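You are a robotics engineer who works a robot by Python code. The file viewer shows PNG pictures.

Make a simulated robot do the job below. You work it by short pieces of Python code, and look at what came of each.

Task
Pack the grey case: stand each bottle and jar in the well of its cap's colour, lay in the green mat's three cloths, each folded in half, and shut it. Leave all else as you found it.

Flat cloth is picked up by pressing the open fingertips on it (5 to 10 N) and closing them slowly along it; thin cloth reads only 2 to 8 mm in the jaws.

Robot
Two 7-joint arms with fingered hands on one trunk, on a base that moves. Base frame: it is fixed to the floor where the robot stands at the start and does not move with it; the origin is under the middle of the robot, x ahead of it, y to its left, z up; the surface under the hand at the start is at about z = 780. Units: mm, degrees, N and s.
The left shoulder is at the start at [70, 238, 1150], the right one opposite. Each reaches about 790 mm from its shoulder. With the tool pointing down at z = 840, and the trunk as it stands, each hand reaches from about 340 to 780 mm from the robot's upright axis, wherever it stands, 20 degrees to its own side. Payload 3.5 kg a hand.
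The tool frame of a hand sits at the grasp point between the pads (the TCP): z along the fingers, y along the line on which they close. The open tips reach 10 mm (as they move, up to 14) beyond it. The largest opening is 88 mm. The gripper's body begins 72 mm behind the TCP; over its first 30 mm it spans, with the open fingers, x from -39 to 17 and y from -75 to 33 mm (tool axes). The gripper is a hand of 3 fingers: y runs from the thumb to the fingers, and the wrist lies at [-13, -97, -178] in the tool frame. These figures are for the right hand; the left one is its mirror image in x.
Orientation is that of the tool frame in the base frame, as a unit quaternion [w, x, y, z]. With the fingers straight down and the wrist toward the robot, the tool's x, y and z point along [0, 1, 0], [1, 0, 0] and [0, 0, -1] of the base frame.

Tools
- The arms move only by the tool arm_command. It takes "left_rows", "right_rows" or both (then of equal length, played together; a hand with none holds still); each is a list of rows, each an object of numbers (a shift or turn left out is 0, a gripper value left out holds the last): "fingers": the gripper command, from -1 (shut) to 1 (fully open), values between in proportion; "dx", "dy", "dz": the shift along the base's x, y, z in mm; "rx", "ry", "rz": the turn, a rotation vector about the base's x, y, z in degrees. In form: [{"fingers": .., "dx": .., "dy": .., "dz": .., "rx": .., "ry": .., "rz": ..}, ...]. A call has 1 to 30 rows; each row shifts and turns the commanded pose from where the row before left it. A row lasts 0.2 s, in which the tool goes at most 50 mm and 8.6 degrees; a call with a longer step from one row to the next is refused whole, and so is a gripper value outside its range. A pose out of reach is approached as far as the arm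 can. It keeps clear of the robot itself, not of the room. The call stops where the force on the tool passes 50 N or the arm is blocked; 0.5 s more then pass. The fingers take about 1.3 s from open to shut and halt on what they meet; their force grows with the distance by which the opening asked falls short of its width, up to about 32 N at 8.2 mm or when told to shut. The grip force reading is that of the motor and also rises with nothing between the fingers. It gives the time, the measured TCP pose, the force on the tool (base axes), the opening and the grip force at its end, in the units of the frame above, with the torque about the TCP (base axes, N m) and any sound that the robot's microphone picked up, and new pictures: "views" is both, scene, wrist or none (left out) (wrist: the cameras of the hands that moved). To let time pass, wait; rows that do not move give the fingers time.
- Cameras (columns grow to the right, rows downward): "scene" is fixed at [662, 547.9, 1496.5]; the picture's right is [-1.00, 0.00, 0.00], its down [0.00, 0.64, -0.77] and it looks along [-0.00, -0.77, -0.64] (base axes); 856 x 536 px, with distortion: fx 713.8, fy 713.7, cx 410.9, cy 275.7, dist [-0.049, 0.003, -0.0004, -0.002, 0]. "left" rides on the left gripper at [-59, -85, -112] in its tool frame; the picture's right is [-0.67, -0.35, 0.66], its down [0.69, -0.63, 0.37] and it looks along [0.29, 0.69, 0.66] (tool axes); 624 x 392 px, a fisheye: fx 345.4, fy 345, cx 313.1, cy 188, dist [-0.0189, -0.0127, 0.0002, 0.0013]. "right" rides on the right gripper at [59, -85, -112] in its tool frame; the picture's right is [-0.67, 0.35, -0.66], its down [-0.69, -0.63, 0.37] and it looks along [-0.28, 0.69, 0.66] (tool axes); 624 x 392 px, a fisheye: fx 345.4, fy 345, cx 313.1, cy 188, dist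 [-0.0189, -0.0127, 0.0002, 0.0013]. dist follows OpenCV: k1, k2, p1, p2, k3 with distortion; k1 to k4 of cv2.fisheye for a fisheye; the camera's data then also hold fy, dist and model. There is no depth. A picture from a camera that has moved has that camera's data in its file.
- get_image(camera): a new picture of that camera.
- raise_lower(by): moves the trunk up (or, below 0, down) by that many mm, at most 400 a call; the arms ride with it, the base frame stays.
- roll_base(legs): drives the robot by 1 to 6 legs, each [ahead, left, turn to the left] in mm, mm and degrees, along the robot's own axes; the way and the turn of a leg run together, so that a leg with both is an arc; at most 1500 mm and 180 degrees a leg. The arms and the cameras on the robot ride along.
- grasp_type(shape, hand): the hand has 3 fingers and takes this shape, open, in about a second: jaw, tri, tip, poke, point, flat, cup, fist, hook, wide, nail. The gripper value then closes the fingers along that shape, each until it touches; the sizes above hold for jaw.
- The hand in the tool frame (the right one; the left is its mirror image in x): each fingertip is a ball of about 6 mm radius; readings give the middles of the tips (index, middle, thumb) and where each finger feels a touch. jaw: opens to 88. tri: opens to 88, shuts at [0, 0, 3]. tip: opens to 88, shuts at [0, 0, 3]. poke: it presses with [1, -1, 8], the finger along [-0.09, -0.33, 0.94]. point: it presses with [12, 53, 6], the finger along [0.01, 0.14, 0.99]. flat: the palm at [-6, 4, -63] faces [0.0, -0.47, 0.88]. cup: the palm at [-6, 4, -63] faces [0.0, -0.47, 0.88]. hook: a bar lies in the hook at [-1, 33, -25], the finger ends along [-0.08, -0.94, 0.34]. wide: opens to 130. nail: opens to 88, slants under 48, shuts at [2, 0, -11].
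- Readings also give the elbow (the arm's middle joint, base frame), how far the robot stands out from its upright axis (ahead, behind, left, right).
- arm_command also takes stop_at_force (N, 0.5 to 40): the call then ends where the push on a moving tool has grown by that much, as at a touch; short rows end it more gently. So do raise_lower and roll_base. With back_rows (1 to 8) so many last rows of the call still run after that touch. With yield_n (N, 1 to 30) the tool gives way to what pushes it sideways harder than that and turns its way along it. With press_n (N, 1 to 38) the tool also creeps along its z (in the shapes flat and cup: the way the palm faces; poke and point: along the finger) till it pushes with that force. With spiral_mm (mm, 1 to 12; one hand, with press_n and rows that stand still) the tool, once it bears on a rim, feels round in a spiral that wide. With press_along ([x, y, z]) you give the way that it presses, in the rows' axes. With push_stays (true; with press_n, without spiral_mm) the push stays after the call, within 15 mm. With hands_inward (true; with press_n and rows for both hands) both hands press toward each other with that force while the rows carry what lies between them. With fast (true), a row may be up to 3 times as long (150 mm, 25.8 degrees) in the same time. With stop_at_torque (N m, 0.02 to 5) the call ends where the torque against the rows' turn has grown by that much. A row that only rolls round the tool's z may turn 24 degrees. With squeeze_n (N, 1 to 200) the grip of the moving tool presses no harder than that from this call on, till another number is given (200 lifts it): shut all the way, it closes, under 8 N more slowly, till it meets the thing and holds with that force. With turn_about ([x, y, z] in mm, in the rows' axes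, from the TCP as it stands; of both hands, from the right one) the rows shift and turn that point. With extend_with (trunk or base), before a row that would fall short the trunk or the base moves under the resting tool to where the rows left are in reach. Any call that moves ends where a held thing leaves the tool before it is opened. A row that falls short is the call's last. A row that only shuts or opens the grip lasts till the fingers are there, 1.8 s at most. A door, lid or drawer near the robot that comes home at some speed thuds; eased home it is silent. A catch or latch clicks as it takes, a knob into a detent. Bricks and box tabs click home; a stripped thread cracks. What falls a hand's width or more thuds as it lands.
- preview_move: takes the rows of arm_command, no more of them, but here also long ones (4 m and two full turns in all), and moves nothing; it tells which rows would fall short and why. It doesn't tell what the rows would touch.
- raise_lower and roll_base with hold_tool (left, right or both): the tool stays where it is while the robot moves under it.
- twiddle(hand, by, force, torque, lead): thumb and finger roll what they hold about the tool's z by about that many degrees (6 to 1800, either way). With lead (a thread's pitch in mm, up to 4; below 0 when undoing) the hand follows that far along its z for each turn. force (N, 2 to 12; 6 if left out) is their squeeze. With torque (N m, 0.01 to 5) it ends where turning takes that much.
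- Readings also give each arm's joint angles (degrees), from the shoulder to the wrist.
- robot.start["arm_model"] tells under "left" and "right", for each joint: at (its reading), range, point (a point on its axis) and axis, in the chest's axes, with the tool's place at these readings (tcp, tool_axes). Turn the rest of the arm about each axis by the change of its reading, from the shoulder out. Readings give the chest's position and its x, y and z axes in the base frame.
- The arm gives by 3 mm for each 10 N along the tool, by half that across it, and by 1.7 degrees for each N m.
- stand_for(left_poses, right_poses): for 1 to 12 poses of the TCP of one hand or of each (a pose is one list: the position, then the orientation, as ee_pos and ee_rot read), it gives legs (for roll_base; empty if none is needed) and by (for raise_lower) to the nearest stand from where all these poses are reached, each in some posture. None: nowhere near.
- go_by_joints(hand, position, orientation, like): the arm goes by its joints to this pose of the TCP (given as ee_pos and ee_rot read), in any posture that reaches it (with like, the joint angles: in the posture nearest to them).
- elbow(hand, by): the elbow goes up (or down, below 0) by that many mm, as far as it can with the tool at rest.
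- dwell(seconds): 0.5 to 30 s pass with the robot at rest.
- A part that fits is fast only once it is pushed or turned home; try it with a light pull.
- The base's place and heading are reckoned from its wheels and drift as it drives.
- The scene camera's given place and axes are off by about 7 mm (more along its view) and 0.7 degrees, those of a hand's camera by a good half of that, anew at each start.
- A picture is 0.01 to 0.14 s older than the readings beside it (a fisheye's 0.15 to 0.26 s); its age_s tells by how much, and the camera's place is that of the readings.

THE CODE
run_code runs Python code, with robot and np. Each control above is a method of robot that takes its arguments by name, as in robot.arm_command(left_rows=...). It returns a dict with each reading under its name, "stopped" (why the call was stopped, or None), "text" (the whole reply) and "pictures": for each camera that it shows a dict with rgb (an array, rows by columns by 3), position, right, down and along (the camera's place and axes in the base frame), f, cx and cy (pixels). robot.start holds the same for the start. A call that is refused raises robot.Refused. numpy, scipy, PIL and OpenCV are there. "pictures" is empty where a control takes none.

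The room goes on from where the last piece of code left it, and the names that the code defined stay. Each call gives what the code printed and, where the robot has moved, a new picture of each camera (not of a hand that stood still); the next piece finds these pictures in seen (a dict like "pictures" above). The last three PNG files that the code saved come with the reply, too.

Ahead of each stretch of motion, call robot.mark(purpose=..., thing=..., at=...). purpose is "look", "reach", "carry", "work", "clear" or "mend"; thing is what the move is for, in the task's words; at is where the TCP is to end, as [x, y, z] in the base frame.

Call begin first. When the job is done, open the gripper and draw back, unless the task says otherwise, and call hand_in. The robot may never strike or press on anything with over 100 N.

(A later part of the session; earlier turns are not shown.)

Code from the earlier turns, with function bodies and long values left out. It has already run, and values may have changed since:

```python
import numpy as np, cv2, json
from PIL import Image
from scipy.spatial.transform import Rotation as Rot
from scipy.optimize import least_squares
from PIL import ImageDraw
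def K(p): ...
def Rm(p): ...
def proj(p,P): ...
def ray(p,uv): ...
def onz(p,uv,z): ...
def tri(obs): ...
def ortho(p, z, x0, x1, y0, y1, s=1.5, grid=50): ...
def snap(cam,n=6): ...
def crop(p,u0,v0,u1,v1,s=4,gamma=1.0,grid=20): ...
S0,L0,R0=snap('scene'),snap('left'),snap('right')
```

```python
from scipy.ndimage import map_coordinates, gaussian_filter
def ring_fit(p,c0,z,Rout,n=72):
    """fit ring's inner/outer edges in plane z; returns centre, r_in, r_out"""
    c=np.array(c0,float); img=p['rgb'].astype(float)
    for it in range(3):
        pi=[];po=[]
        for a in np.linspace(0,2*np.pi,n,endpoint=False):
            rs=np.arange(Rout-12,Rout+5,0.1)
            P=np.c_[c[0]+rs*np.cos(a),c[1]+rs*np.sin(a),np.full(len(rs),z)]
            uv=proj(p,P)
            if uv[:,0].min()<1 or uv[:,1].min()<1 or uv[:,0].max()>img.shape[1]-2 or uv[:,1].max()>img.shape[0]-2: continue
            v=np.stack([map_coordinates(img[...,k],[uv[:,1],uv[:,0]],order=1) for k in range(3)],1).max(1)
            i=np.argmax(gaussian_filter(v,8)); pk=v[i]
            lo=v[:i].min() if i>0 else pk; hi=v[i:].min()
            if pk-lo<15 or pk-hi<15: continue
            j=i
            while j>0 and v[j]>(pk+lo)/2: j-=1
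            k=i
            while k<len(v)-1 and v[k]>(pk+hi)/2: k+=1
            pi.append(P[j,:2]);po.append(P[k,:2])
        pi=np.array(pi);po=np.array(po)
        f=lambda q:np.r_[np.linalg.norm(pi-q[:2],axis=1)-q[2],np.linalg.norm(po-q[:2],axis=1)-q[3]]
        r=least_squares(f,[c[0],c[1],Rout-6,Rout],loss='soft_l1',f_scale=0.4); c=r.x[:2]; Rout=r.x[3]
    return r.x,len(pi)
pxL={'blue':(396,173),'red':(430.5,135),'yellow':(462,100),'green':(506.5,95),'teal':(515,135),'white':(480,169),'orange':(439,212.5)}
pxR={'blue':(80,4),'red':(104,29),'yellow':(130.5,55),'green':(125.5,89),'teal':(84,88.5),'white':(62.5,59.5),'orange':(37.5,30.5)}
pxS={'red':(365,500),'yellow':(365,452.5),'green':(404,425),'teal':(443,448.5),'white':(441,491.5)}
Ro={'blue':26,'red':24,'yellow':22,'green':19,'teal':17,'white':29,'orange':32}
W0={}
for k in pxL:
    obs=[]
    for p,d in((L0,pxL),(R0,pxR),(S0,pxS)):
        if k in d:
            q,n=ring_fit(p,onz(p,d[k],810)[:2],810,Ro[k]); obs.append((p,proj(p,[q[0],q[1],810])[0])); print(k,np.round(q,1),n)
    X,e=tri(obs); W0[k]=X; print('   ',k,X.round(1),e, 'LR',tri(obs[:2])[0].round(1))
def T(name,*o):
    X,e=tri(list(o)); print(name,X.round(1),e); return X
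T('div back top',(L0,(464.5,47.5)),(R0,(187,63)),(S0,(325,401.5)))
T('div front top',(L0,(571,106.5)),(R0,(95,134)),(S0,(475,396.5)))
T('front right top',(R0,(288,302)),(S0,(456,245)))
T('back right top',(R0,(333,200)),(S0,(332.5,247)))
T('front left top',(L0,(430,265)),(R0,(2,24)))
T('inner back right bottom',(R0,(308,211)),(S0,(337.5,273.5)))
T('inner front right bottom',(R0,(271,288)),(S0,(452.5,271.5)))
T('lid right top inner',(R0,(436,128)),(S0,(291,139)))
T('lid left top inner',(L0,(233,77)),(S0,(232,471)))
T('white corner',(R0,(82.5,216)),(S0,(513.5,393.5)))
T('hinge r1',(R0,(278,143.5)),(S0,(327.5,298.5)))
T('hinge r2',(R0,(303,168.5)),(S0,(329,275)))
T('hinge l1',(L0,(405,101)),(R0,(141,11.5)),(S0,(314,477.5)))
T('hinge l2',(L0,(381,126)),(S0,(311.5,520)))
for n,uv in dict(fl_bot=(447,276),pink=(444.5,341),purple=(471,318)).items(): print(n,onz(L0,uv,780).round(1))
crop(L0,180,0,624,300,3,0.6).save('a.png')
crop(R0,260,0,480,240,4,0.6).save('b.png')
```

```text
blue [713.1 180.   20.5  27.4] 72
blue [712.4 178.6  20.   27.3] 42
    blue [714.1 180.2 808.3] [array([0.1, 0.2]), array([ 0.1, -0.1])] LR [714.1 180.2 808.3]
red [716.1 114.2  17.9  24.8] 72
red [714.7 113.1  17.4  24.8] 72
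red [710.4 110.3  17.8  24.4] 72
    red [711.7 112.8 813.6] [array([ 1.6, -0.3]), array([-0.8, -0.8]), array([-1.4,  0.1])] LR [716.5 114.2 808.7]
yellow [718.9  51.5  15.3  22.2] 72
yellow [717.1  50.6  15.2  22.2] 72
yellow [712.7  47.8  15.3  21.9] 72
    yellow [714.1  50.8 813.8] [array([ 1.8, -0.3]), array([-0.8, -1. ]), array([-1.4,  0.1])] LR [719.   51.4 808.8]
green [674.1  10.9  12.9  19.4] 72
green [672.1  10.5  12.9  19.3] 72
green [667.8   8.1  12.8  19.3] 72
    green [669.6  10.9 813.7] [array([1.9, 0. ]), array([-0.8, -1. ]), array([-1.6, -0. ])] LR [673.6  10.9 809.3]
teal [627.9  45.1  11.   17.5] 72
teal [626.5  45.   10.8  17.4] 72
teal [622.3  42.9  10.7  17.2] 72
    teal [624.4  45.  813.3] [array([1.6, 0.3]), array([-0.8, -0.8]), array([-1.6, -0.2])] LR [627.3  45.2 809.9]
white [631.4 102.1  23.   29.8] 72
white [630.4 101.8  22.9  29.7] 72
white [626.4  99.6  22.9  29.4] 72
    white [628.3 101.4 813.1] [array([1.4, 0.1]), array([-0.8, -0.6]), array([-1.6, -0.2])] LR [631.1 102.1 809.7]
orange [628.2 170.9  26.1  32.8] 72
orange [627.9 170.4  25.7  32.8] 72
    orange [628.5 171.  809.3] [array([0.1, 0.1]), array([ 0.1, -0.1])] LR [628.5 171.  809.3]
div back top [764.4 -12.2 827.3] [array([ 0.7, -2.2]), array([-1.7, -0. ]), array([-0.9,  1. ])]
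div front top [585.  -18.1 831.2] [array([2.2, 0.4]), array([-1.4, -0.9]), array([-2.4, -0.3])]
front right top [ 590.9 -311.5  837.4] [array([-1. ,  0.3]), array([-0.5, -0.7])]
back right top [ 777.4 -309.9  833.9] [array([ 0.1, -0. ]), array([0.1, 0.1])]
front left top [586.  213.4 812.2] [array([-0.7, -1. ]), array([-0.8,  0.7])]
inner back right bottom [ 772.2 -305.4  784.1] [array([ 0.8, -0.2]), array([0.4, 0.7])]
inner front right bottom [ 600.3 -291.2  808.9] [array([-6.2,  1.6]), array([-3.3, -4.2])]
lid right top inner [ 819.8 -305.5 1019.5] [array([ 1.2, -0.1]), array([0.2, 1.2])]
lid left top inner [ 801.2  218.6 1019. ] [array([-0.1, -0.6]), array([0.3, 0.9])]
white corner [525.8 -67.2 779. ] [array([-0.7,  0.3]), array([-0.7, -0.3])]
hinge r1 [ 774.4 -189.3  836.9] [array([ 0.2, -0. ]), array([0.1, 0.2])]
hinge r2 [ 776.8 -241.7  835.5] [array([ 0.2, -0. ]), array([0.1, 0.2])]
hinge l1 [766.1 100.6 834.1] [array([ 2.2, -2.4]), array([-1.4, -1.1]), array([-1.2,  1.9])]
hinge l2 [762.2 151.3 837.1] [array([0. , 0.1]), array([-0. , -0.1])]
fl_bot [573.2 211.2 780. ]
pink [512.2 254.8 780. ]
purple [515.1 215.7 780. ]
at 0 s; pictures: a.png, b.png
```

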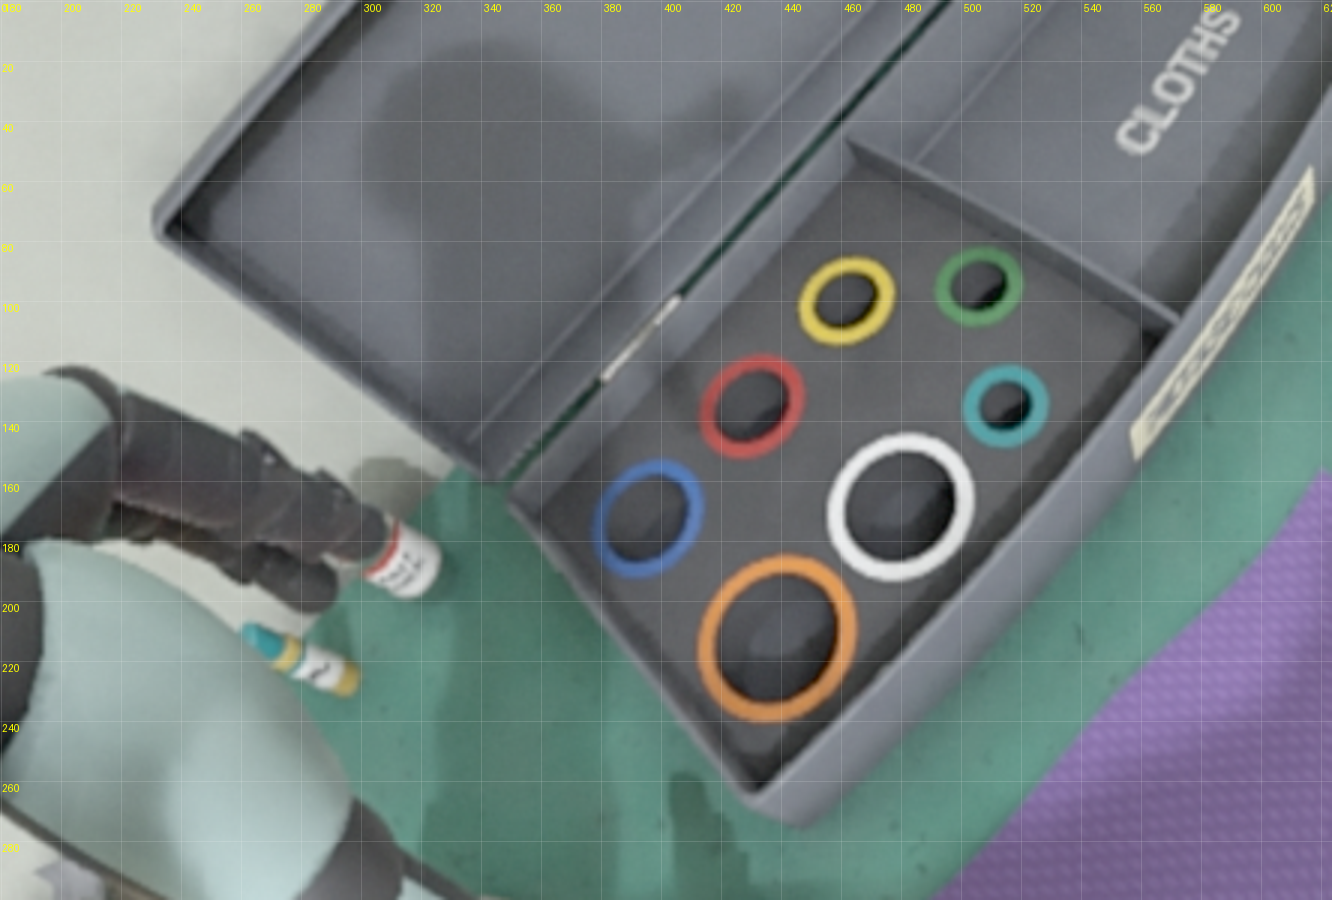

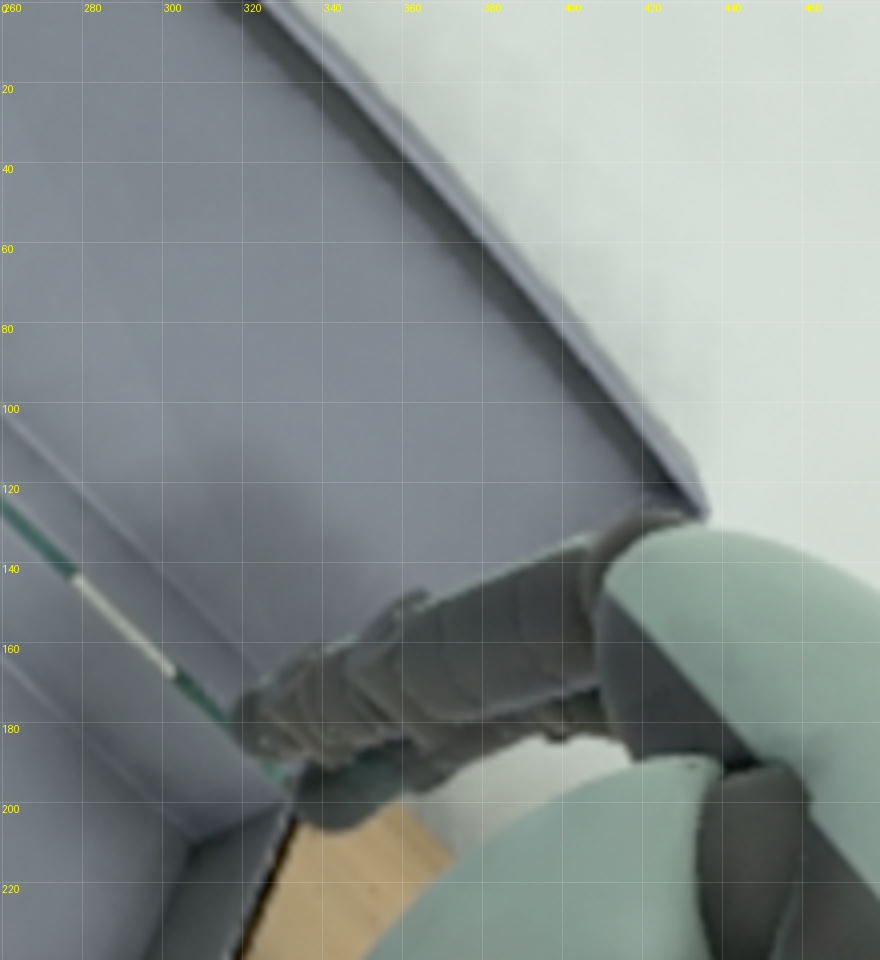

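```python
def vert_obj(p,top,base,z0=780):
    b=onz(p,base,z0); r=ray(p,top)[0]; o=np.array(p['position'])
    t=np.dot(b[:2]-o[:2],r[:2])/np.dot(r[:2],r[:2]); return b.round(1),(o+t*r).round(1)
print('blue',vert_obj(L0,(248,354),(289,356)))
print('yellow',vert_obj(L0,(398.8,320.3),(427.5,322.5)))
print('teal',vert_obj(L0,(263,211),(294.5,226)))
print('red',onz(L0,(318,188),780))
def q2R(q): return Rot.from_quat([q[1],q[2],q[3],q[0]])
def R2q(R): q=R.as_quat(); return [float(q[3]),float(q[0]),float(q[1]),float(q[2])]
DOWN=Rot.from_matrix(np.array([[0,1,0],[1,0,0],[0,0,-1.]]).T)
def ori(yaw=0,pitch=0,roll=0):
    # yaw about base z; pitch>0 leans the fingertips forward (away from the wrist); roll about the closing line
    return Rot.from_euler('z',yaw,degrees=True)*Rot.from_euler('y',-pitch,degrees=True)*Rot.from_euler('x',roll,degrees=True)*DOWN
ST=dict(robot.start)
def pose(h): return np.array(ST[h+'_ee_pos'],float),q2R(ST[h+'_ee_rot'])
def longrows(h,wps):
    p,R=pose(h); rows=[]
    for P,Q in wps:
        d=np.array(P,float)-p; r=(Q*R.inv()).as_rotvec(degrees=True)
        rows.append(dict(dx=d[0],dy=d[1],dz=d[2],rx=r[0],ry=r[1],rz=r[2])); p=np.array(P,float);R=Q
    return [{k:float(v) for k,v in r.items()} for r in rows]
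def prev(h,wps):
    r=robot.preview_move(**{h+'_rows':longrows(h,wps)}); return r['text']
for n,P,yaw in [('blue',(612,468,855),0),('blue',(612,468,855),25),('red',(820,297,840),0),('teal',(797,366,840),10),('wblue',(714,180,850),0),('wyel',(719,51,830),0),('wgreen',(674,11,830),0),('wteal',(627,45,830),0)]:
    print(n,yaw,prev('left',[((P[0],P[1],960),ori(yaw)),(P,ori(yaw))]))
ps=[list(P)+R2q(ori(0)) for P in [(612,468,855),(820,297,840),(797,366,840),(714,180,850),(719,51,830),(674,11,830),(627,45,830),(545,262,830)]]
print(robot.stand_for(left_poses=ps))
```

```text
blue (array([618., 469., 780.]), array([617.7, 469.2, 857.6]))
yellow (array([542.9, 260.4, 780. ]), array([542.4, 260.8, 852.3]))
teal (array([801.2, 365. , 780. ]), array([802.4, 363.1, 850.3]))
red [824.23172127 295.27454358 780.        ]
blue 0 every row is in reach
left fingertips at the last pose, as now bent (base frame): [[660.0, 463.0, 855.0], [661.0, 477.0, 854.0], [561.0, 468.0, 856.0]]
blue 25 every row is in reach
left fingertips at the last pose, as now bent (base frame): [[657.0, 484.0, 855.0], [652.0, 497.0, 854.0], [565.0, 447.0, 856.0]]
red 0 left hand would fall short: row 1, 2 (row 1: the arm is stretched; short by 66.0 mm and 0.0 degrees; the last pose is in reach with the trunk moved by -150.0 mm; with extend_with the robot looks for a place from which the rows are in reach)
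left fingertips at the last pose, as now bent (base frame): [[868.0, 292.0, 840.0], [869.0, 306.0, 839.0], [769.0, 297.0, 841.0]]
teal 10 left hand would fall short: row 1, 2 (row 1: the arm is stretched; short by 51.0 mm and 1.0 degrees; the last pose is in reach with the trunk moved by -150.0 mm; with extend_with the robot looks for a place from which the rows are in reach)
left fingertips at the last pose, as now bent (base frame): [[845.0, 370.0, 840.0], [843.0, 384.0, 839.0], [746.0, 357.0, 841.0]]
wblue 0 every row is in reach
left fingertips at the last pose, as now bent (base frame): [[762.0, 175.0, 850.0], [763.0, 189.0, 849.0], [663.0, 180.0, 851.0]]
wyel 0 every row is in reach
left fingertips at the last pose, as now bent (base frame): [[767.0, 46.0, 830.0], [768.0, 60.0, 829.0], [668.0, 51.0, 831.0]]
wgreen 0 every row is in reach
left fingertips at the last pose, as now bent (base frame): [[722.0, 6.0, 830.0], [723.0, 20.0, 829.0], [623.0, 11.0, 831.0]]
wteal 0 every row is in reach
left fingertips at the last pose, as now bent (base frame): [[675.0, 40.0, 830.0], [676.0, 54.0, 829.0], [576.0, 45.0, 831.0]]
{'stopped': None, 'text': 'legs: [[75.0, 75.0, 0.0], [0.0, 0.0, -15.0]]\nby: -100.0', 'legs': [[75.0, 75.0, 0.0], [0.0, 0.0, -15.0]], 'by': -100.0, 'pictures': {}}
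at 0 s; pictures: scene
```

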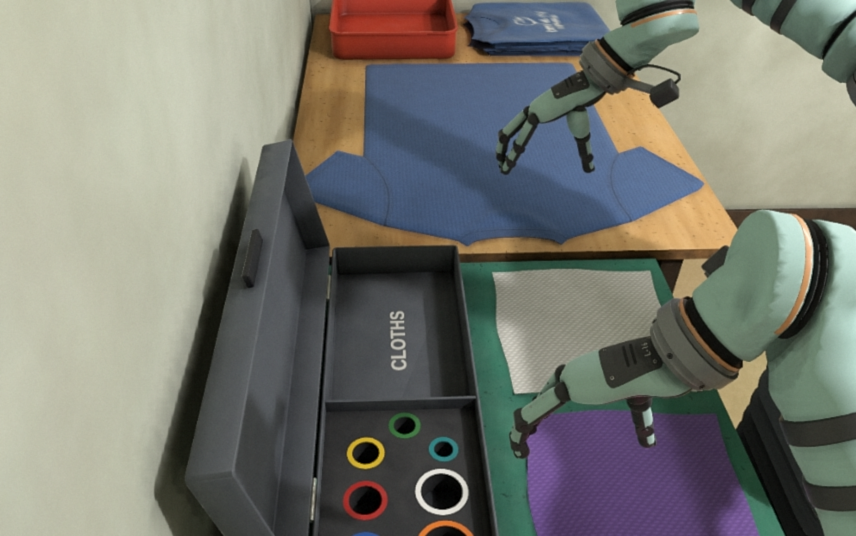

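```python
from scipy.spatial.transform import Slerp
def dense(p0,R0_,wps,rnd=30):
    P=[np.array(p0,float)]+[np.array(w[0],float) for w in wps]; Q=[R0_]+[w[1] for w in wps]
    # cost per segment in "rows at full speed"
    c=[max(np.linalg.norm(P[i+1]-P[i]),np.degrees((Q[i+1]*Q[i].inv()).magnitude())*50/8.6,1e-3) for i in range(len(wps))]
    s=np.r_[0,np.cumsum(c)]; sl=Slerp(s,Rot.concatenate(Q)); P=np.array(P)
    def lin(t): return np.array([np.interp(t,s,P[:,k]) for k in range(3)])
    def f(t):
        t=min(max(t,0),s[-1]); p=lin(t); R=sl(t)
        for i in range(1,len(s)-1):
            r=min(rnd,c[i-1]/2,c[i]/2)
            if r>1e-3 and abs(t-s[i])<r:
                u=(t-s[i]+r)/(2*r); p=(1-u)**2*lin(s[i]-r)+2*u*(1-u)*P[i]+u*u*lin(s[i]+r)
                a=Slerp([0,1],Rot.concatenate([sl(s[i]-r),Q[i]]))(u); b=Slerp([0,1],Rot.concatenate([Q[i],sl(min(s[i]+r,s[-1]))]))(u)
                R=Slerp([0,1],Rot.concatenate([a,b]))(u)
        return p,R
    return f,s
def profile(L,v,n=None,ease=(True,True)):
    k=max(1,int(np.ceil(L/v)))
    while True:
        m=n or k
        w=np.ones(m)
        if m>=3:
            if ease[0]: w[0]=.5
            if ease[1]: w[-1]=.35; w[-2]=min(w[-2],.75)
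        st=w/w.sum()*L
        if n or st.max()<=v+1e-6: return np.cumsum(st)
        k+=1
def mkrows(h,wps,v=42,fing=None,rnd=30,n=None,ease=(True,True),start=None):
    p,R=start or pose(h); f,s=dense(p,R,wps,rnd); ts=profile(s[-1],v,n,ease); rows=[]
    for t in ts:
        P,Q=f(t); d=P-p; r=(Q*R.inv()).as_rotvec(degrees=True)
        row=dict(dx=d[0],dy=d[1],dz=d[2],rx=r[0],ry=r[1],rz=r[2])
        if fing is not None:
            if np.isscalar(fing): row['fingers']=fing
            else:
                seg=min(int(np.searchsorted(s,t-1e-6))-1,len(wps)-1)
                if fing[max(seg,0)] is not None: row['fingers']=fing[max(seg,0)]
        rows.append({k:float(x) for k,x in row.items()}); p,R=P,Q
    return rows
LOG=[]
def upd(r,hs=('left','right'),quiet=False):
    for k,v in r.items():
        if k not in('pictures',): ST[k]=v
    LOG.append({k:v for k,v in r.items() if k!='pictures'})
    if not quiet:
        for h in hs:
            if h+'_ee_pos' in r:
                e=(q2R(r[h+'_ee_rot'])*DOWN.inv()).as_euler('xyz',degrees=True)
                print(h,'t',r['t'],'pos',r[h+'_ee_pos'],'roll,pitch,yaw',np.round([e[0],-e[1],e[2]],1),'F',r[h+'_force'],'w',r[h+'_width'],'g',r[h+'_gripper_force'],'q',r[h+'_joint angles'],'elb',r[h+'_elbow'])
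        ex={k:v for k,v in r.items() if k not in robot.start}
        print('  stopped:',r['stopped'],ex)
    return r
def go(h,wps,v=42,fing=None,rnd=30,n=None,ease=(True,True),extra=[],quiet=False,**kw):
    rows=mkrows(h,wps,v,fing,rnd,n,ease)+extra
    return upd(robot.arm_command(**{h+'_rows':rows},**kw),(h,),quiet)
def wf(w): return float(np.clip(w/44.-1,-1,1))
robot.mark(purpose='reach',thing='blue-capped bottle',at=[618,469,848])
r=go('left',[((560,345,1000),ori(0))])
print(r['text'])
L1=snap('left')
Image.fromarray(L1['rgb']).resize((1248,784),Image.LANCZOS).save('a.png')
ortho(L1,780,350,950,50,750,1.6).save('b.png')
```

```text
left t 2.5 pos [558.4, 344.7, 1001.8] roll,pitch,yaw [ 0.  -0.2  0. ] F [-0.2, 0.4, 1.2] w 87.7 g 0.0 q [43.4, 45.6, 2.8, 103.0, 83.3, -122.3, 60.3] elb [250.0, 428.0, 998.0]
  stopped: None {"left joints allow a turn about the tool's z of": [110.0, -70.0]}
t: 2.5
left_ee_pos: [558.4, 344.7, 1001.8]
left_ee_rot: [-0.001, 0.707, 0.707, -0.001]
left_force: [-0.2, 0.4, 1.2]
left_torque: [-0.07, 0.05, 0.06]
left_width: 87.7
left_gripper_force: 0.0
left_shape: jaw
left_fingertips: [[-4.2, 49.1, 2.5], [8.8, 49.7, 2.5], [-0.5, -49.6, 1.1]]
left_joint angles: [43.4, 45.6, 2.8, 103.0, 83.3, -122.3, 60.3]
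left_elbow: [250.0, 428.0, 998.0]
right_ee_pos: [500.4, -186.0, 1055.7]
right_ee_rot: [-0.001, 0.708, 0.706, -0.001]
right_force: [-1.4, 0.8, 0.3]
right_torque: [0.0, -0.23, 0.08]
right_width: 87.3
right_gripper_force: 0.0
right_shape: jaw
right_fingertips: [[5.2, 48.7, 1.8], [-9.4, 50.2, 3.5], [-0.4, -50.2, 0.6]]
right_joint angles: [99.1, 75.4, -75.4, 122.0, -135.9, 88.9, -132.3]
right_elbow: [266.0, -453.0, 1242.0]
left joints allow a turn about the tool's z of: [110.0, -70.0]
trunk travel left (down, up): [-225.0, 230.0]
robot x, y, heading: [0.3, -0.3, 0.1]
stands out: [620.0, 230.0, 500.0, 520.0]
chest position: [15.9, 0.3, 1148.0]
chest axes: [[0.9897, 0.0, -0.143], [0.0, 1.0, -0.0002], [0.143, 0.0002, 0.9897]]
at 2 s; pictures: scene, left, a.png, b.png
```

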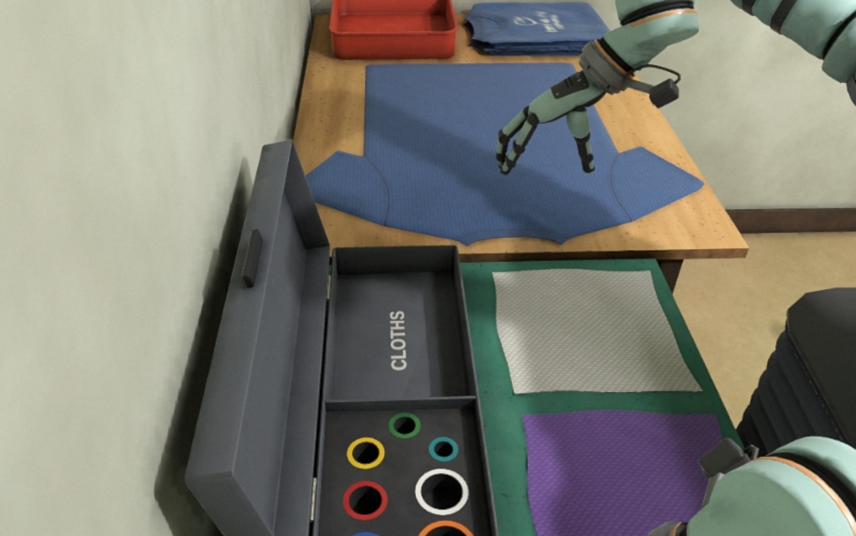

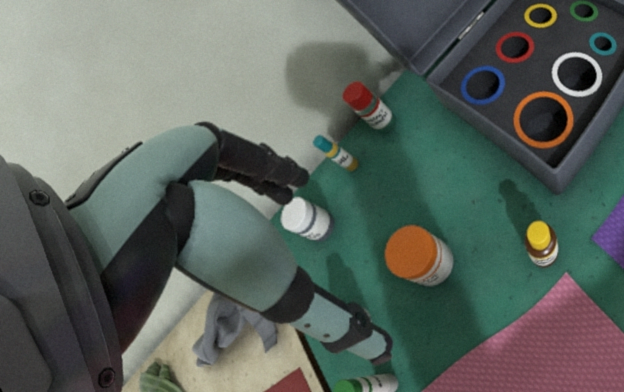

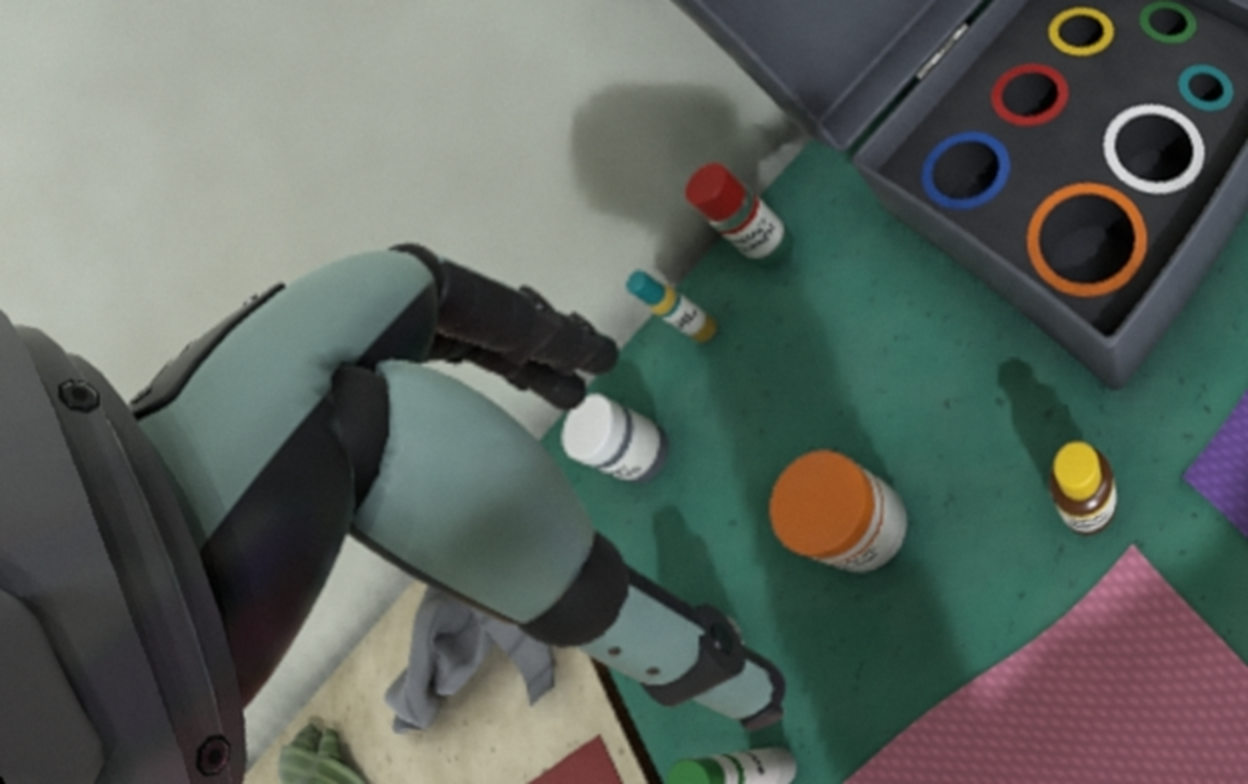

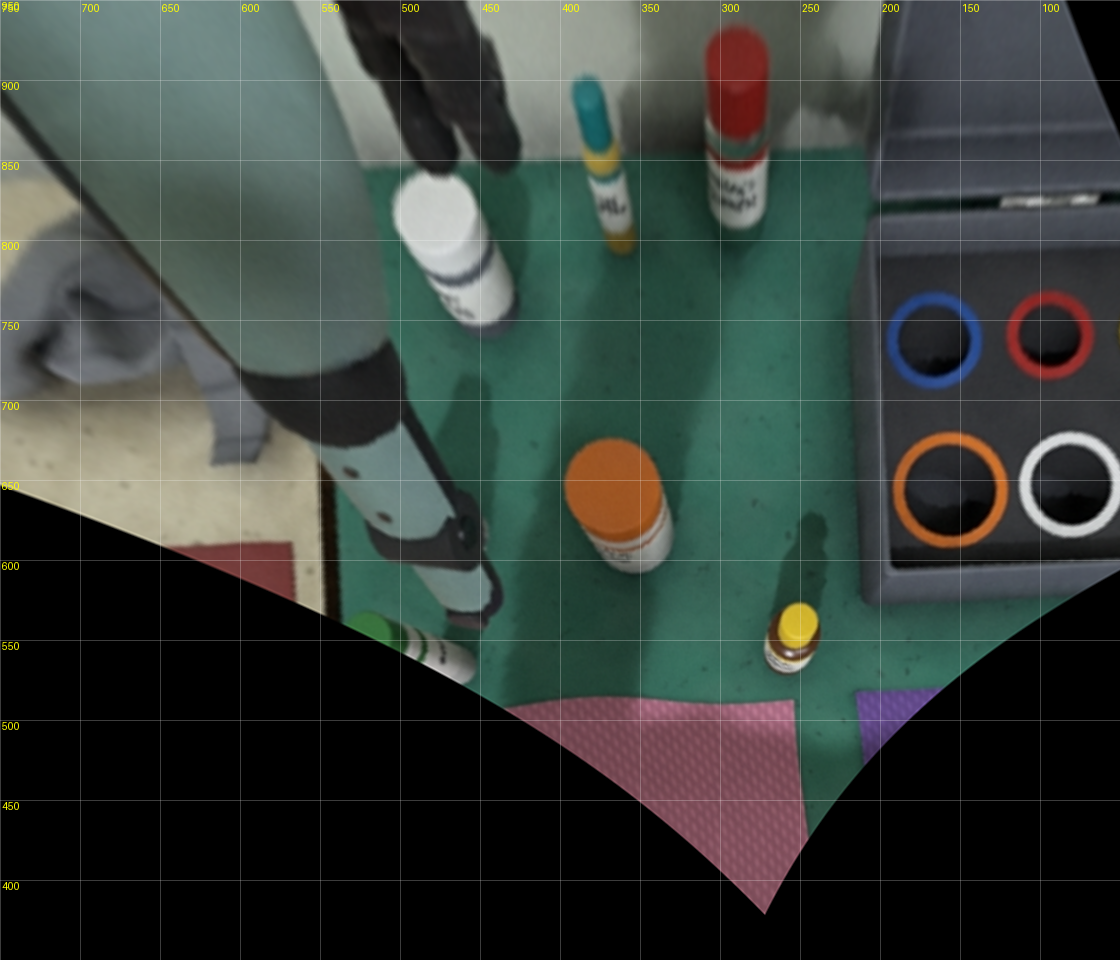

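```python
crop(L1,270,70,410,250,7,0.8,10).save('a.png')
crop(L1,370,200,580,300,6,0.8,10).save('b.png')
crop(L1,310,340,420,392,10,0.8,10).save('c.png')
for k in pxL:
    q,n=ring_fit(L1,W0[k][:2],809,Ro[k]); q0,n0=ring_fit(L0,W0[k][:2],809,Ro[k])
    print(k,q.round(1),q0.round(1),tri([(L1,proj(L1,[q[0],q[1],809])[0]),(L0,proj(L0,[q0[0],q0[1],809])[0])]))
T('pink',(L0,(444.5,341)),(L1,(566.5,272.5)))
T('purple',(L0,(471,318)),(L1,(592,239)))
T('ycap',(L0,(398.8,320.3)),(L1,(538,232.5)))
T('tcap',(L0,(263,211)),(L1,(319.5,141)))
T('fl top',(L0,(430,265)),(L1,(555,169)))
T('fl bot',(L0,(447,276)),(L1,(558.5,194)))
```

```text
blue [714.3 176.4  20.6  27.4] [713.9 180.1  20.5  27.4] (array([707.88214641, 179.25277681, 816.86712302]), [array([0.1, 0.1]), array([-0.1, -0.1])])
red [717.2 110.4  17.9  24.9] [716.9 114.1  17.9  24.9] (array([711.0883959 , 114.71123249, 816.45075144]), [array([0.1, 0.1]), array([-0.1, -0.1])])
yellow [720.   47.5  15.3  22.3] [719.7  51.3  15.3  22.3] (array([714.1091785 ,  53.10699084, 816.13735624]), [array([0.1, 0.1]), array([-0.1, -0.1])])
green [675.    6.7  12.9  19.5] [674.8  10.6  12.9  19.5] (array([670.20638201,  13.14937486, 815.96499665]), [array([0.1, 0.1]), array([-0.1, -0.1])])
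teal [628.5  41.1  10.9  17.5] [628.5  44.8  11.   17.5] (array([624.7584867 ,  46.75639794, 816.03122034]), [array([0.1, 0.1]), array([-0.1, -0.1])])
white [632.   98.1  23.1  29.9] [631.9 102.   23.1  29.8] (array([627.93884422, 102.78492559, 816.479096  ]), [array([0.1, 0.1]), array([-0.1, -0.1])])
orange [628.9 167.2  26.3  32.8] [628.8 171.   26.2  32.9] (array([624.71486878, 170.28758774, 816.7765952 ]), [array([0.1, 0.1]), array([-0.1, -0.1])])
pink [511.4 254.2 782.3] [array([0.1, 0.3]), array([-0.2, -0.4])]
purple [515.1 215.3 781.9] [array([-0.1, -0.3]), array([0.2, 0.3])]
ycap [540.4 258.5 858.3] [array([0., 0.]), array([-0., -0.])]
tcap [797.1 360.1 853.7] [array([0.4, 0.3]), array([-0.5, -0.4])]
fl top [573.4 208.1 837.6] [array([0.2, 0.2]), array([-0.2, -0.3])]
fl bot [571.  210.1 786.2] [array([-0., -0.]), array([0., 0.])]
at 2 s; pictures: a.png, b.png, c.png
```

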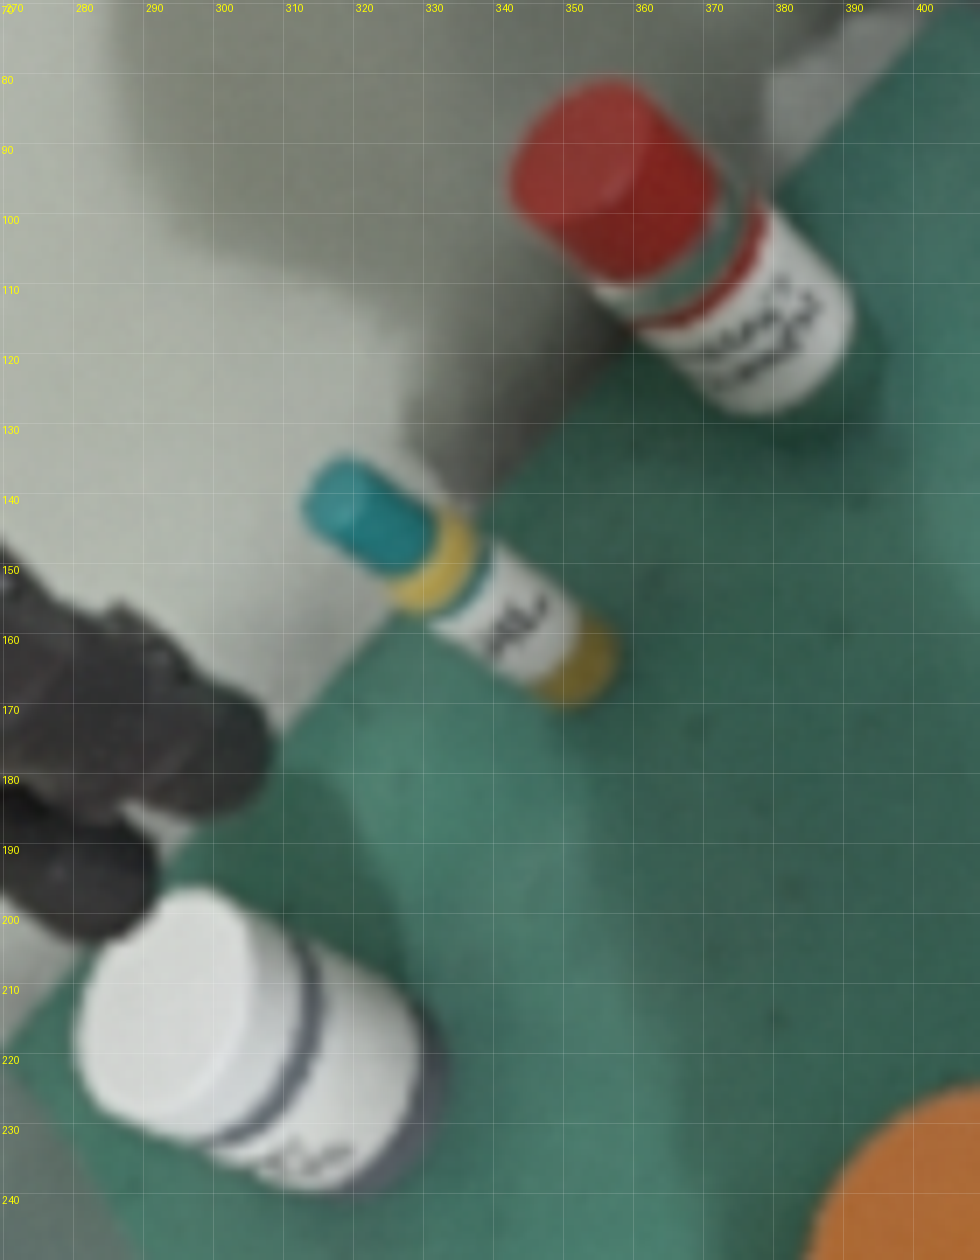

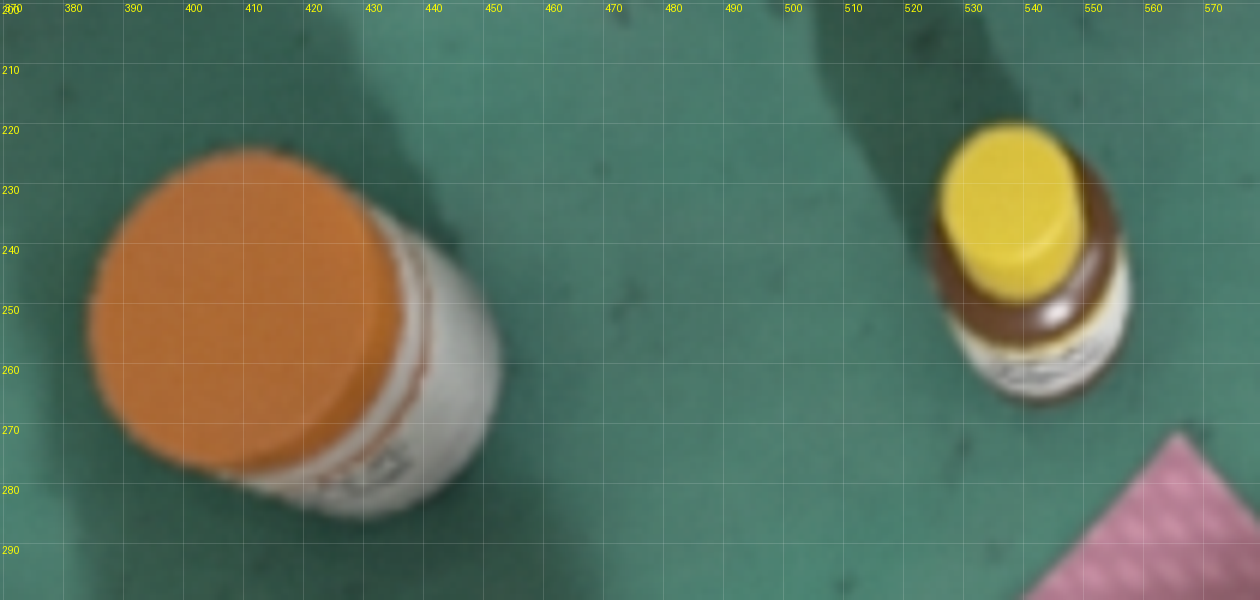

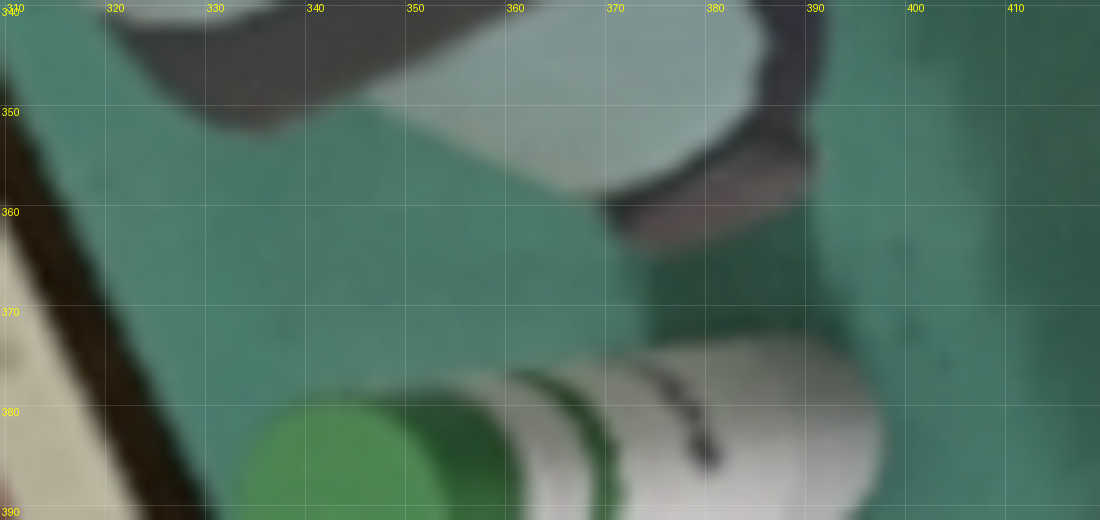

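```python
VIEWS={'S0':(S0,'scene'),'L0':(L0,'left'),'R0':(R0,'right'),'L1':(L1,'left')}
OBS=[]  # (view, point, uv, sigma)
CAL={c:np.zeros(6) for c in('scene','left','right')}
def fix(p,cam,d=None,e=None):
    d=CAL[cam] if d is None else d
    R=Rm(p); q=dict(p); q['position']=np.array(p['position'])+d[:3]@R
    R2=Rot.from_rotvec(np.radians(d[3:])).as_matrix()@R
    if e is not None:
        q['position']=q['position']+e[:3]; R2=R2@Rot.from_rotvec(np.radians(e[3:])).as_matrix().T
    q['right'],q['down'],q['along']=R2; return q
def add_rings(vn,names,z=813,guess=None):
    p,cam=VIEWS[vn]; pf=fix(p,cam)
    for k in names:
        g=(guess or W0)[k]
        q,n=ring_fit(pf,g[:2],z,Ro[k]); OBS.append((vn,k,proj(pf,[q[0],q[1],z])[0],0.15 if n>60 else 0.5)); print(vn,k,q.round(1),n)
add_rings('L0',pxL);add_rings('L1',pxL);add_rings('R0',pxL);add_rings('S0',pxS)
for nm,o in {'pink':[('L0',(444.5,341)),('L1',(566.5,272.5))],'purple':[('L0',(471,318)),('L1',(592,239))],
 'ycap':[('L0',(398.8,320.3)),('L1',(537.5,231.8))],'wc':[('R0',(82.5,216)),('S0',(513.5,393.5))],
 'pc':[('R0',(60.5,199.5)),('S0',(524,415))],
 'hr1':[('R0',(278,143.5)),('S0',(327.5,298.5))],'hr2':[('R0',(303,168.5)),('S0',(329,275))],
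 'hl1':[('L0',(405,101)),('R0',(141,11.5)),('S0',(314,477.5))],'hl2':[('L0',(381,126)),('S0',(311.5,520))],
 'lidl':[('L0',(233,77)),('S0',(232,471))],'lidr':[('R0',(436,128)),('S0',(291,139))]}.items():
    for vn,uv in o: OBS.append((vn,nm,np.array(uv,float),0.7))
ZMAT=[780,2.0]
def bundle(verbose=True):
    global PTS,VE
    pts=sorted({o[1] for o in OBS}); vs=[v for v in VIEWS if VIEWS[v][1]!='scene']; cams=list(CAL)
    X0=[]
    for k in pts:
        oo=[(fix(*VIEWS[o[0]]),o[2]) for o in OBS if o[1]==k]; X0.append(tri(oo)[0] if len(oo)>1 else onz(oo[0][0],oo[0][1],782))
    x0=np.r_[np.concatenate([CAL[c] for c in cams]),np.zeros(6*len(vs)),np.ravel(X0),813]
    def un(x):
        C={c:x[6*i:6*i+6] for i,c in enumerate(cams)}; E={v:x[18+6*i:24+6*i] for i,v in enumerate(vs)}
        X=dict(zip(pts,x[18+6*len(vs):-1].reshape(-1,3))); return C,E,X
    def f(x):
        C,E,X=un(x); res=[]
        for v,(p,c) in VIEWS.items():
            oo=[o for o in OBS if o[0]==v]
            if not oo: continue
            uv=proj(fix(p,c,C[c],E.get(v)),[X[o[1]] for o in oo])
            res.append(((uv-np.array([o[2] for o in oo]))/np.array([o[3] for o in oo])[:,None]).ravel())
        for c in cams: res.append(C[c]/(np.r_[[4.5]*3,[.45]*3]*(1 if c=='scene' else .55)))
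        for v in vs: res.append(E[v]/np.r_[[.6]*3,[.1]*3])
        res.append([(X[k][2]-x[-1])/.1 for k in pxL])
        res.append([(X[k][2]-ZMAT[0]-1.5)/ZMAT[1] for k in('pink','purple','wc','pc')])
        return np.concatenate(res)
    r=least_squares(f,x0,loss='soft_l1',f_scale=2); C,E,X=un(r.x); CAL.update(C); PTS=X; VE=E
    if verbose:
        print('cost',r.cost,{c:v.round(2) for c,v in C.items()}); print({v:e.round(2) for v,e in E.items()}); print({k:v.round(1).tolist() for k,v in X.items()})
bundle()
def V(vn): return fix(*VIEWS[vn],e=VE.get(vn))
```

```text
L0 blue [710.8 179.7  20.3  27.1] 72
L0 red [713.7 114.5  17.7  24.6] 72
L0 yellow [716.5  52.3  15.2  22. ] 72
L0 green [672.1  12.1  12.8  19.3] 72
L0 teal [626.3  45.9  10.9  17.3] 72
L0 white [629.7 102.4  22.8  29.5] 72
L0 orange [626.6 170.6  25.9  32.5] 72
L1 blue [711.1 177.8  20.3  27. ] 72
L1 red [714.  112.7  17.7  24.6] 72
L1 yellow [716.8  50.6  15.1  22. ] 70
L1 green [672.3  10.4  12.8  19.3] 55
L1 teal [626.4  44.3  10.7  17.3] 72
L1 white [629.9 100.6  22.8  29.5] 72
L1 orange [626.8 168.8  25.9  32.4] 72
R0 blue [709.9 176.1  19.9  27.1] 42
R0 red [712.2 111.1  17.3  24.6] 72
R0 yellow [714.5  49.1  15.1  22. ] 72
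R0 green [670.    9.3  12.8  19.2] 72
R0 teal [624.7  43.6  10.7  17.3] 72
R0 white [628.6  99.8  22.7  29.4] 72
R0 orange [626.2 167.9  25.5  32.5] 72
S0 red [710.2 112.2  17.7  24.3] 72
S0 yellow [712.5  50.   15.3  21.8] 72
S0 green [667.8  10.4  12.7  19.2] 72
S0 teal [622.5  45.2  10.7  17.2] 72
S0 white [626.6 101.5  22.8  29.3] 72
cost 13.601267462185636 {'scene': array([-1.49, -1.57,  3.38,  0.06,  0.13,  0.59]), 'left': array([ 0.6 , -0.1 , -0.14, -0.14, -0.16, -0.08]), 'right': array([-0.06, -1.58, -1.74, -0.13, -0.07,  0.21])}
{'L0': array([-0.09, -0.13,  0.11, -0.  ,  0.  , -0.03]), 'R0': array([-0.01,  0.09,  0.09, -0.02, -0.01,  0.03]), 'L1': array([ 0.08,  0.1 , -0.13, -0.01,  0.01, -0.01])}
{'blue': [708.1, 177.0, 815.4], 'green': [669.3, 10.8, 815.4], 'hl1': [765.1, 100.1, 836.1], 'hl2': [762.8, 149.1, 835.1], 'hr1': [777.1, -187.6, 837.4], 'hr2': [780.1, -240.4, 835.6], 'lidl': [802.3, 216.8, 1017.7], 'lidr': [824.8, -304.0, 1019.8], 'orange': [624.6, 168.4, 815.4], 'pc': [519.2, -33.4, 781.0], 'pink': [511.0, 252.9, 781.3], 'purple': [514.7, 213.9, 781.2], 'red': [710.7, 112.4, 815.4], 'teal': [623.9, 44.7, 815.4], 'wc': [527.1, -67.0, 781.8], 'white': [627.5, 100.7, 815.4], 'ycap': [540.7, 257.2, 857.1], 'yellow': [713.4, 50.7, 815.4]}
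at 2 s; pictures: none, as the robot has not moved
```

```python
def cyl_pts(p,b,ax,r,h0,h1,parts,n=14):
    """silhouette samples of a cylinder about axis ax through b; returns 3D points and outward 3D neighbours"""
    o=np.array(p['position'])-b; e1=o-ax*np.dot(o,ax); D=np.linalg.norm(e1); e1/=D; e2=np.cross(ax,e1)
    a0=np.arccos(min(r/D,0.999)); P=[];Tn=[];N=[]
    def arc(h,A):
        for a in A:
            u=np.cos(a)*e1+np.sin(a)*e2; P.append(b+ax*h+r*u); Tn.append(-np.sin(a)*e1+np.cos(a)*e2)
    if 'T' in parts: arc(h1,np.linspace(a0+.25,2*np.pi-a0-.25,n))
    if 't' in parts: arc(h1,np.linspace(-a0+.25,a0-.25,n))
    if 'B' in parts: arc(h0,np.linspace(-a0+.25,a0-.25,n))
    for c,s in(('1',1),('2',-1)):
        if c in parts:
            for h in np.linspace(h0+.15*(h1-h0),h1-.15*(h1-h0),max(3,int((h1-h0)/5))):
                P.append(b+ax*h+r*(np.cos(a0)*e1+s*np.sin(a0)*e2)); Tn.append(ax)
    return np.array(P),np.array(Tn)
Z=np.array([0,0,1.])
def bot_pts(p,m,parts,ax=Z):
    b=np.array([m['x'],m['y'],m['z']]); out=[]
    if parts[0]: out.append(cyl_pts(p,b,ax,m['rc'],m['h']-m['hc'],m['h'],parts[0]))
    if parts[1]: out.append(cyl_pts(p,b,ax,m['rb'],0,m['hb'],parts[1]))
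    return np.vstack([o[0] for o in out]),np.vstack([o[1] for o in out])
def edge_search(p,P,Tn,w,mask=None):
    uv=proj(p,P); t=proj(p,P+.3*Tn)-uv; t/=np.linalg.norm(t,axis=1,keepdims=True); nn=np.c_[-t[:,1],t[:,0]]
    s=np.arange(-w-1,w+1.01,.1); img=p['rgb'].astype(float); E=[];Wt=[]
    for a,nv,tv in zip(uv,nn,t):
        if not(2<a[0]<img.shape[1]-3 and 2<a[1]<img.shape[0]-3) or (mask is not None and mask[int(a[1]),int(a[0])]): E.append(a);Wt.append(0);continue
        v=0
        for o in(-.7,0,.7):
            q=a+s[:,None]*nv+o*tv
            v=v+np.stack([map_coordinates(img[...,k],[q[:,1],q[:,0]],order=1,mode='nearest') for k in range(3)],1)/3
        g=np.linalg.norm(gaussian_filter(v,(6,0),order=(1,0),mode='nearest'),axis=1)*10
        g2=(g*np.exp(-.5*(s/(w*1.0))**2))[10:-10]; i=np.argmax(g2)+10
        while 0<i<len(g)-1 and max(g[i-1],g[i+1])>g[i]: i+=1 if g[i+1]>g[i-1] else -1
        E.append(a+s[i]*nv); Wt.append(min(1,g[i]/12) if abs(s[i])<w+.5 else 0)
    return np.array(E),nn,np.array(Wt)
def fit_bot(m,views,free=('x','y','h','rc','rb','hc'),ws=(3,2,1.5,1.5),mask=None,pri={}):
    m=dict(m); m0=dict(m)
    for w in ws:
        ed=[edge_search(p,*bot_pts(p,m,parts),w,mask) for p,parts in views]
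        def f(x):
            mm=dict(m); mm.update(zip(free,x)); res=[]
            for (p,parts),(E,nn,Wt) in zip(views,ed):
                P,_=bot_pts(p,mm,parts)
                if len(P)!=len(E): P,_=bot_pts(p,dict(mm,hc=m['hc'],hb=m['hb']),parts)
                res.append(((proj(p,P)-E)*nn).sum(1)*Wt)
            res.append([(mm[k]-m0[k])/pri.get(k,20) for k in free]); return np.concatenate(res)
        r=least_squares(f,[m[k] for k in free],loss='soft_l1',f_scale=.3); m.update(zip(free,map(float,r.x)))
    m['rms']=float(np.sqrt(np.mean(r.fun**2))); return m
def show_bot(p,m,s=6,pad=14,parts=('T12Bt','B12'),ax=Z,size=None):
    P,_=bot_pts(p,m,parts,ax); uv=proj(p,P)
    u0,v0=np.maximum(uv.min(0).astype(int)-pad,0); u1,v1=uv.max(0).astype(int)+pad; u1=min(u1,p['rgb'].shape[1]); v1=min(v1,p['rgb'].shape[0])
    if size: s=max(2,int(size/max(u1-u0,v1-v0)))
    im=crop(p,u0,v0,u1,v1,s,.8,0); dr=ImageDraw.Draw(im)
    for u,v in uv: X=(u-u0+.5)*s;Y=(v-v0+.5)*s; dr.ellipse([X-1.5,Y-1.5,X+1.5,Y+1.5],fill=(255,0,255))
    return im
def tile(ims,cols=3):
    w=max(i.size[0] for i in ims);h=max(i.size[1] for i in ims); o=Image.new('RGB',(w*min(cols,len(ims)),h*((len(ims)+cols-1)//cols)))
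    for k,i in enumerate(ims): o.paste(i,((k%cols)*w,(k//cols)*h))
    return o
def fm(m): return {k:round(v,2) for k,v in m.items()}
l0,l1=V('L0'),V('L1')
def init(p,top,base,rb,rc,hc,hb):
    b,t=vert_obj(p,top,base); return dict(x=t[0],y=t[1],z=780.,h=t[2]-780,rb=rb,rc=rc,hc=hc,hb=hb)
B={}
B['blue']=fit_bot(init(l0,(248,354),(289,356),17.5,9,20,45),[(l0,('T12B','B12'))])
B['yellow']=fit_bot(dict(x=540.7,y=257.2,z=780.,h=77,rb=13,rc=8.5,hc=20,hb=42),[(l0,('T12B','B12')),(l1,('T12B','B12'))])
B['teal']=fit_bot(init(l1,(317.5,140),(350.5,164),8.5,6.5,18,48),[(l1,('T12B','B12'))])
B['red']=fit_bot(init(l1,(352,90.5),(384,121),15,14,20,45),[(l1,('T12B','12'))])
B['white']=fit_bot(init(l1,(292.5,212.5),(320,225),20,20,12,35),[(l1,('Tt','B12'))])
B['orange']=fit_bot(init(l1,(407,250.5),(430,262),23,23,12,35),[(l1,('TB','B12'))])
B['green']=fit_bot(init(l1,(344,390),(387,383),10,9,15,45),[(l1,('TtB','B12'))])
for k,m in B.items(): print(k,fm(m))
tile([show_bot(l0 if k=='blue' else l1,m,size=480) for k,m in B.items()]+[show_bot(l0,B['yellow'],size=480),show_bot(l0,B['red'],size=480)]).save('a.png')
```

```text
blue {'x': 617.06, 'y': 464.24, 'z': 780.0, 'h': 79.77, 'rb': 19.69, 'rc': 11.64, 'hc': 22.39, 'hb': 45, 'rms': 0.32}
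yellow {'x': 540.83, 'y': 257.35, 'z': 780.0, 'h': 76.24, 'rb': 12.19, 'rc': 8.92, 'hc': 18.47, 'hb': 42, 'rms': 0.71}
teal {'x': 800.22, 'y': 359.46, 'z': 780.0, 'h': 72.61, 'rb': 9.41, 'rc': 7.59, 'hc': 19.52, 'hb': 48, 'rms': 0.32}
red {'x': 813.48, 'y': 286.32, 'z': 780.0, 'h': 75.19, 'rb': 16.94, 'rc': 14.97, 'hc': 20.89, 'hb': 45, 'rms': 0.26}
white {'x': 768.01, 'y': 448.83, 'z': 780.0, 'h': 46.43, 'rb': 22.08, 'rc': 22.5, 'hc': 12.0, 'hb': 35, 'rms': 0.54}
orange {'x': 616.53, 'y': 351.98, 'z': 780.0, 'h': 56.55, 'rb': 24.88, 'rc': 24.6, 'hc': 11.48, 'hb': 35, 'rms': 0.37}
green {'x': 533.91, 'y': 463.42, 'z': 780.0, 'h': 79.33, 'rb': 12.21, 'rc': 11.79, 'hc': 13.31, 'hb': 45, 'rms': 0.25}
at 2 s; pictures: a.png
```

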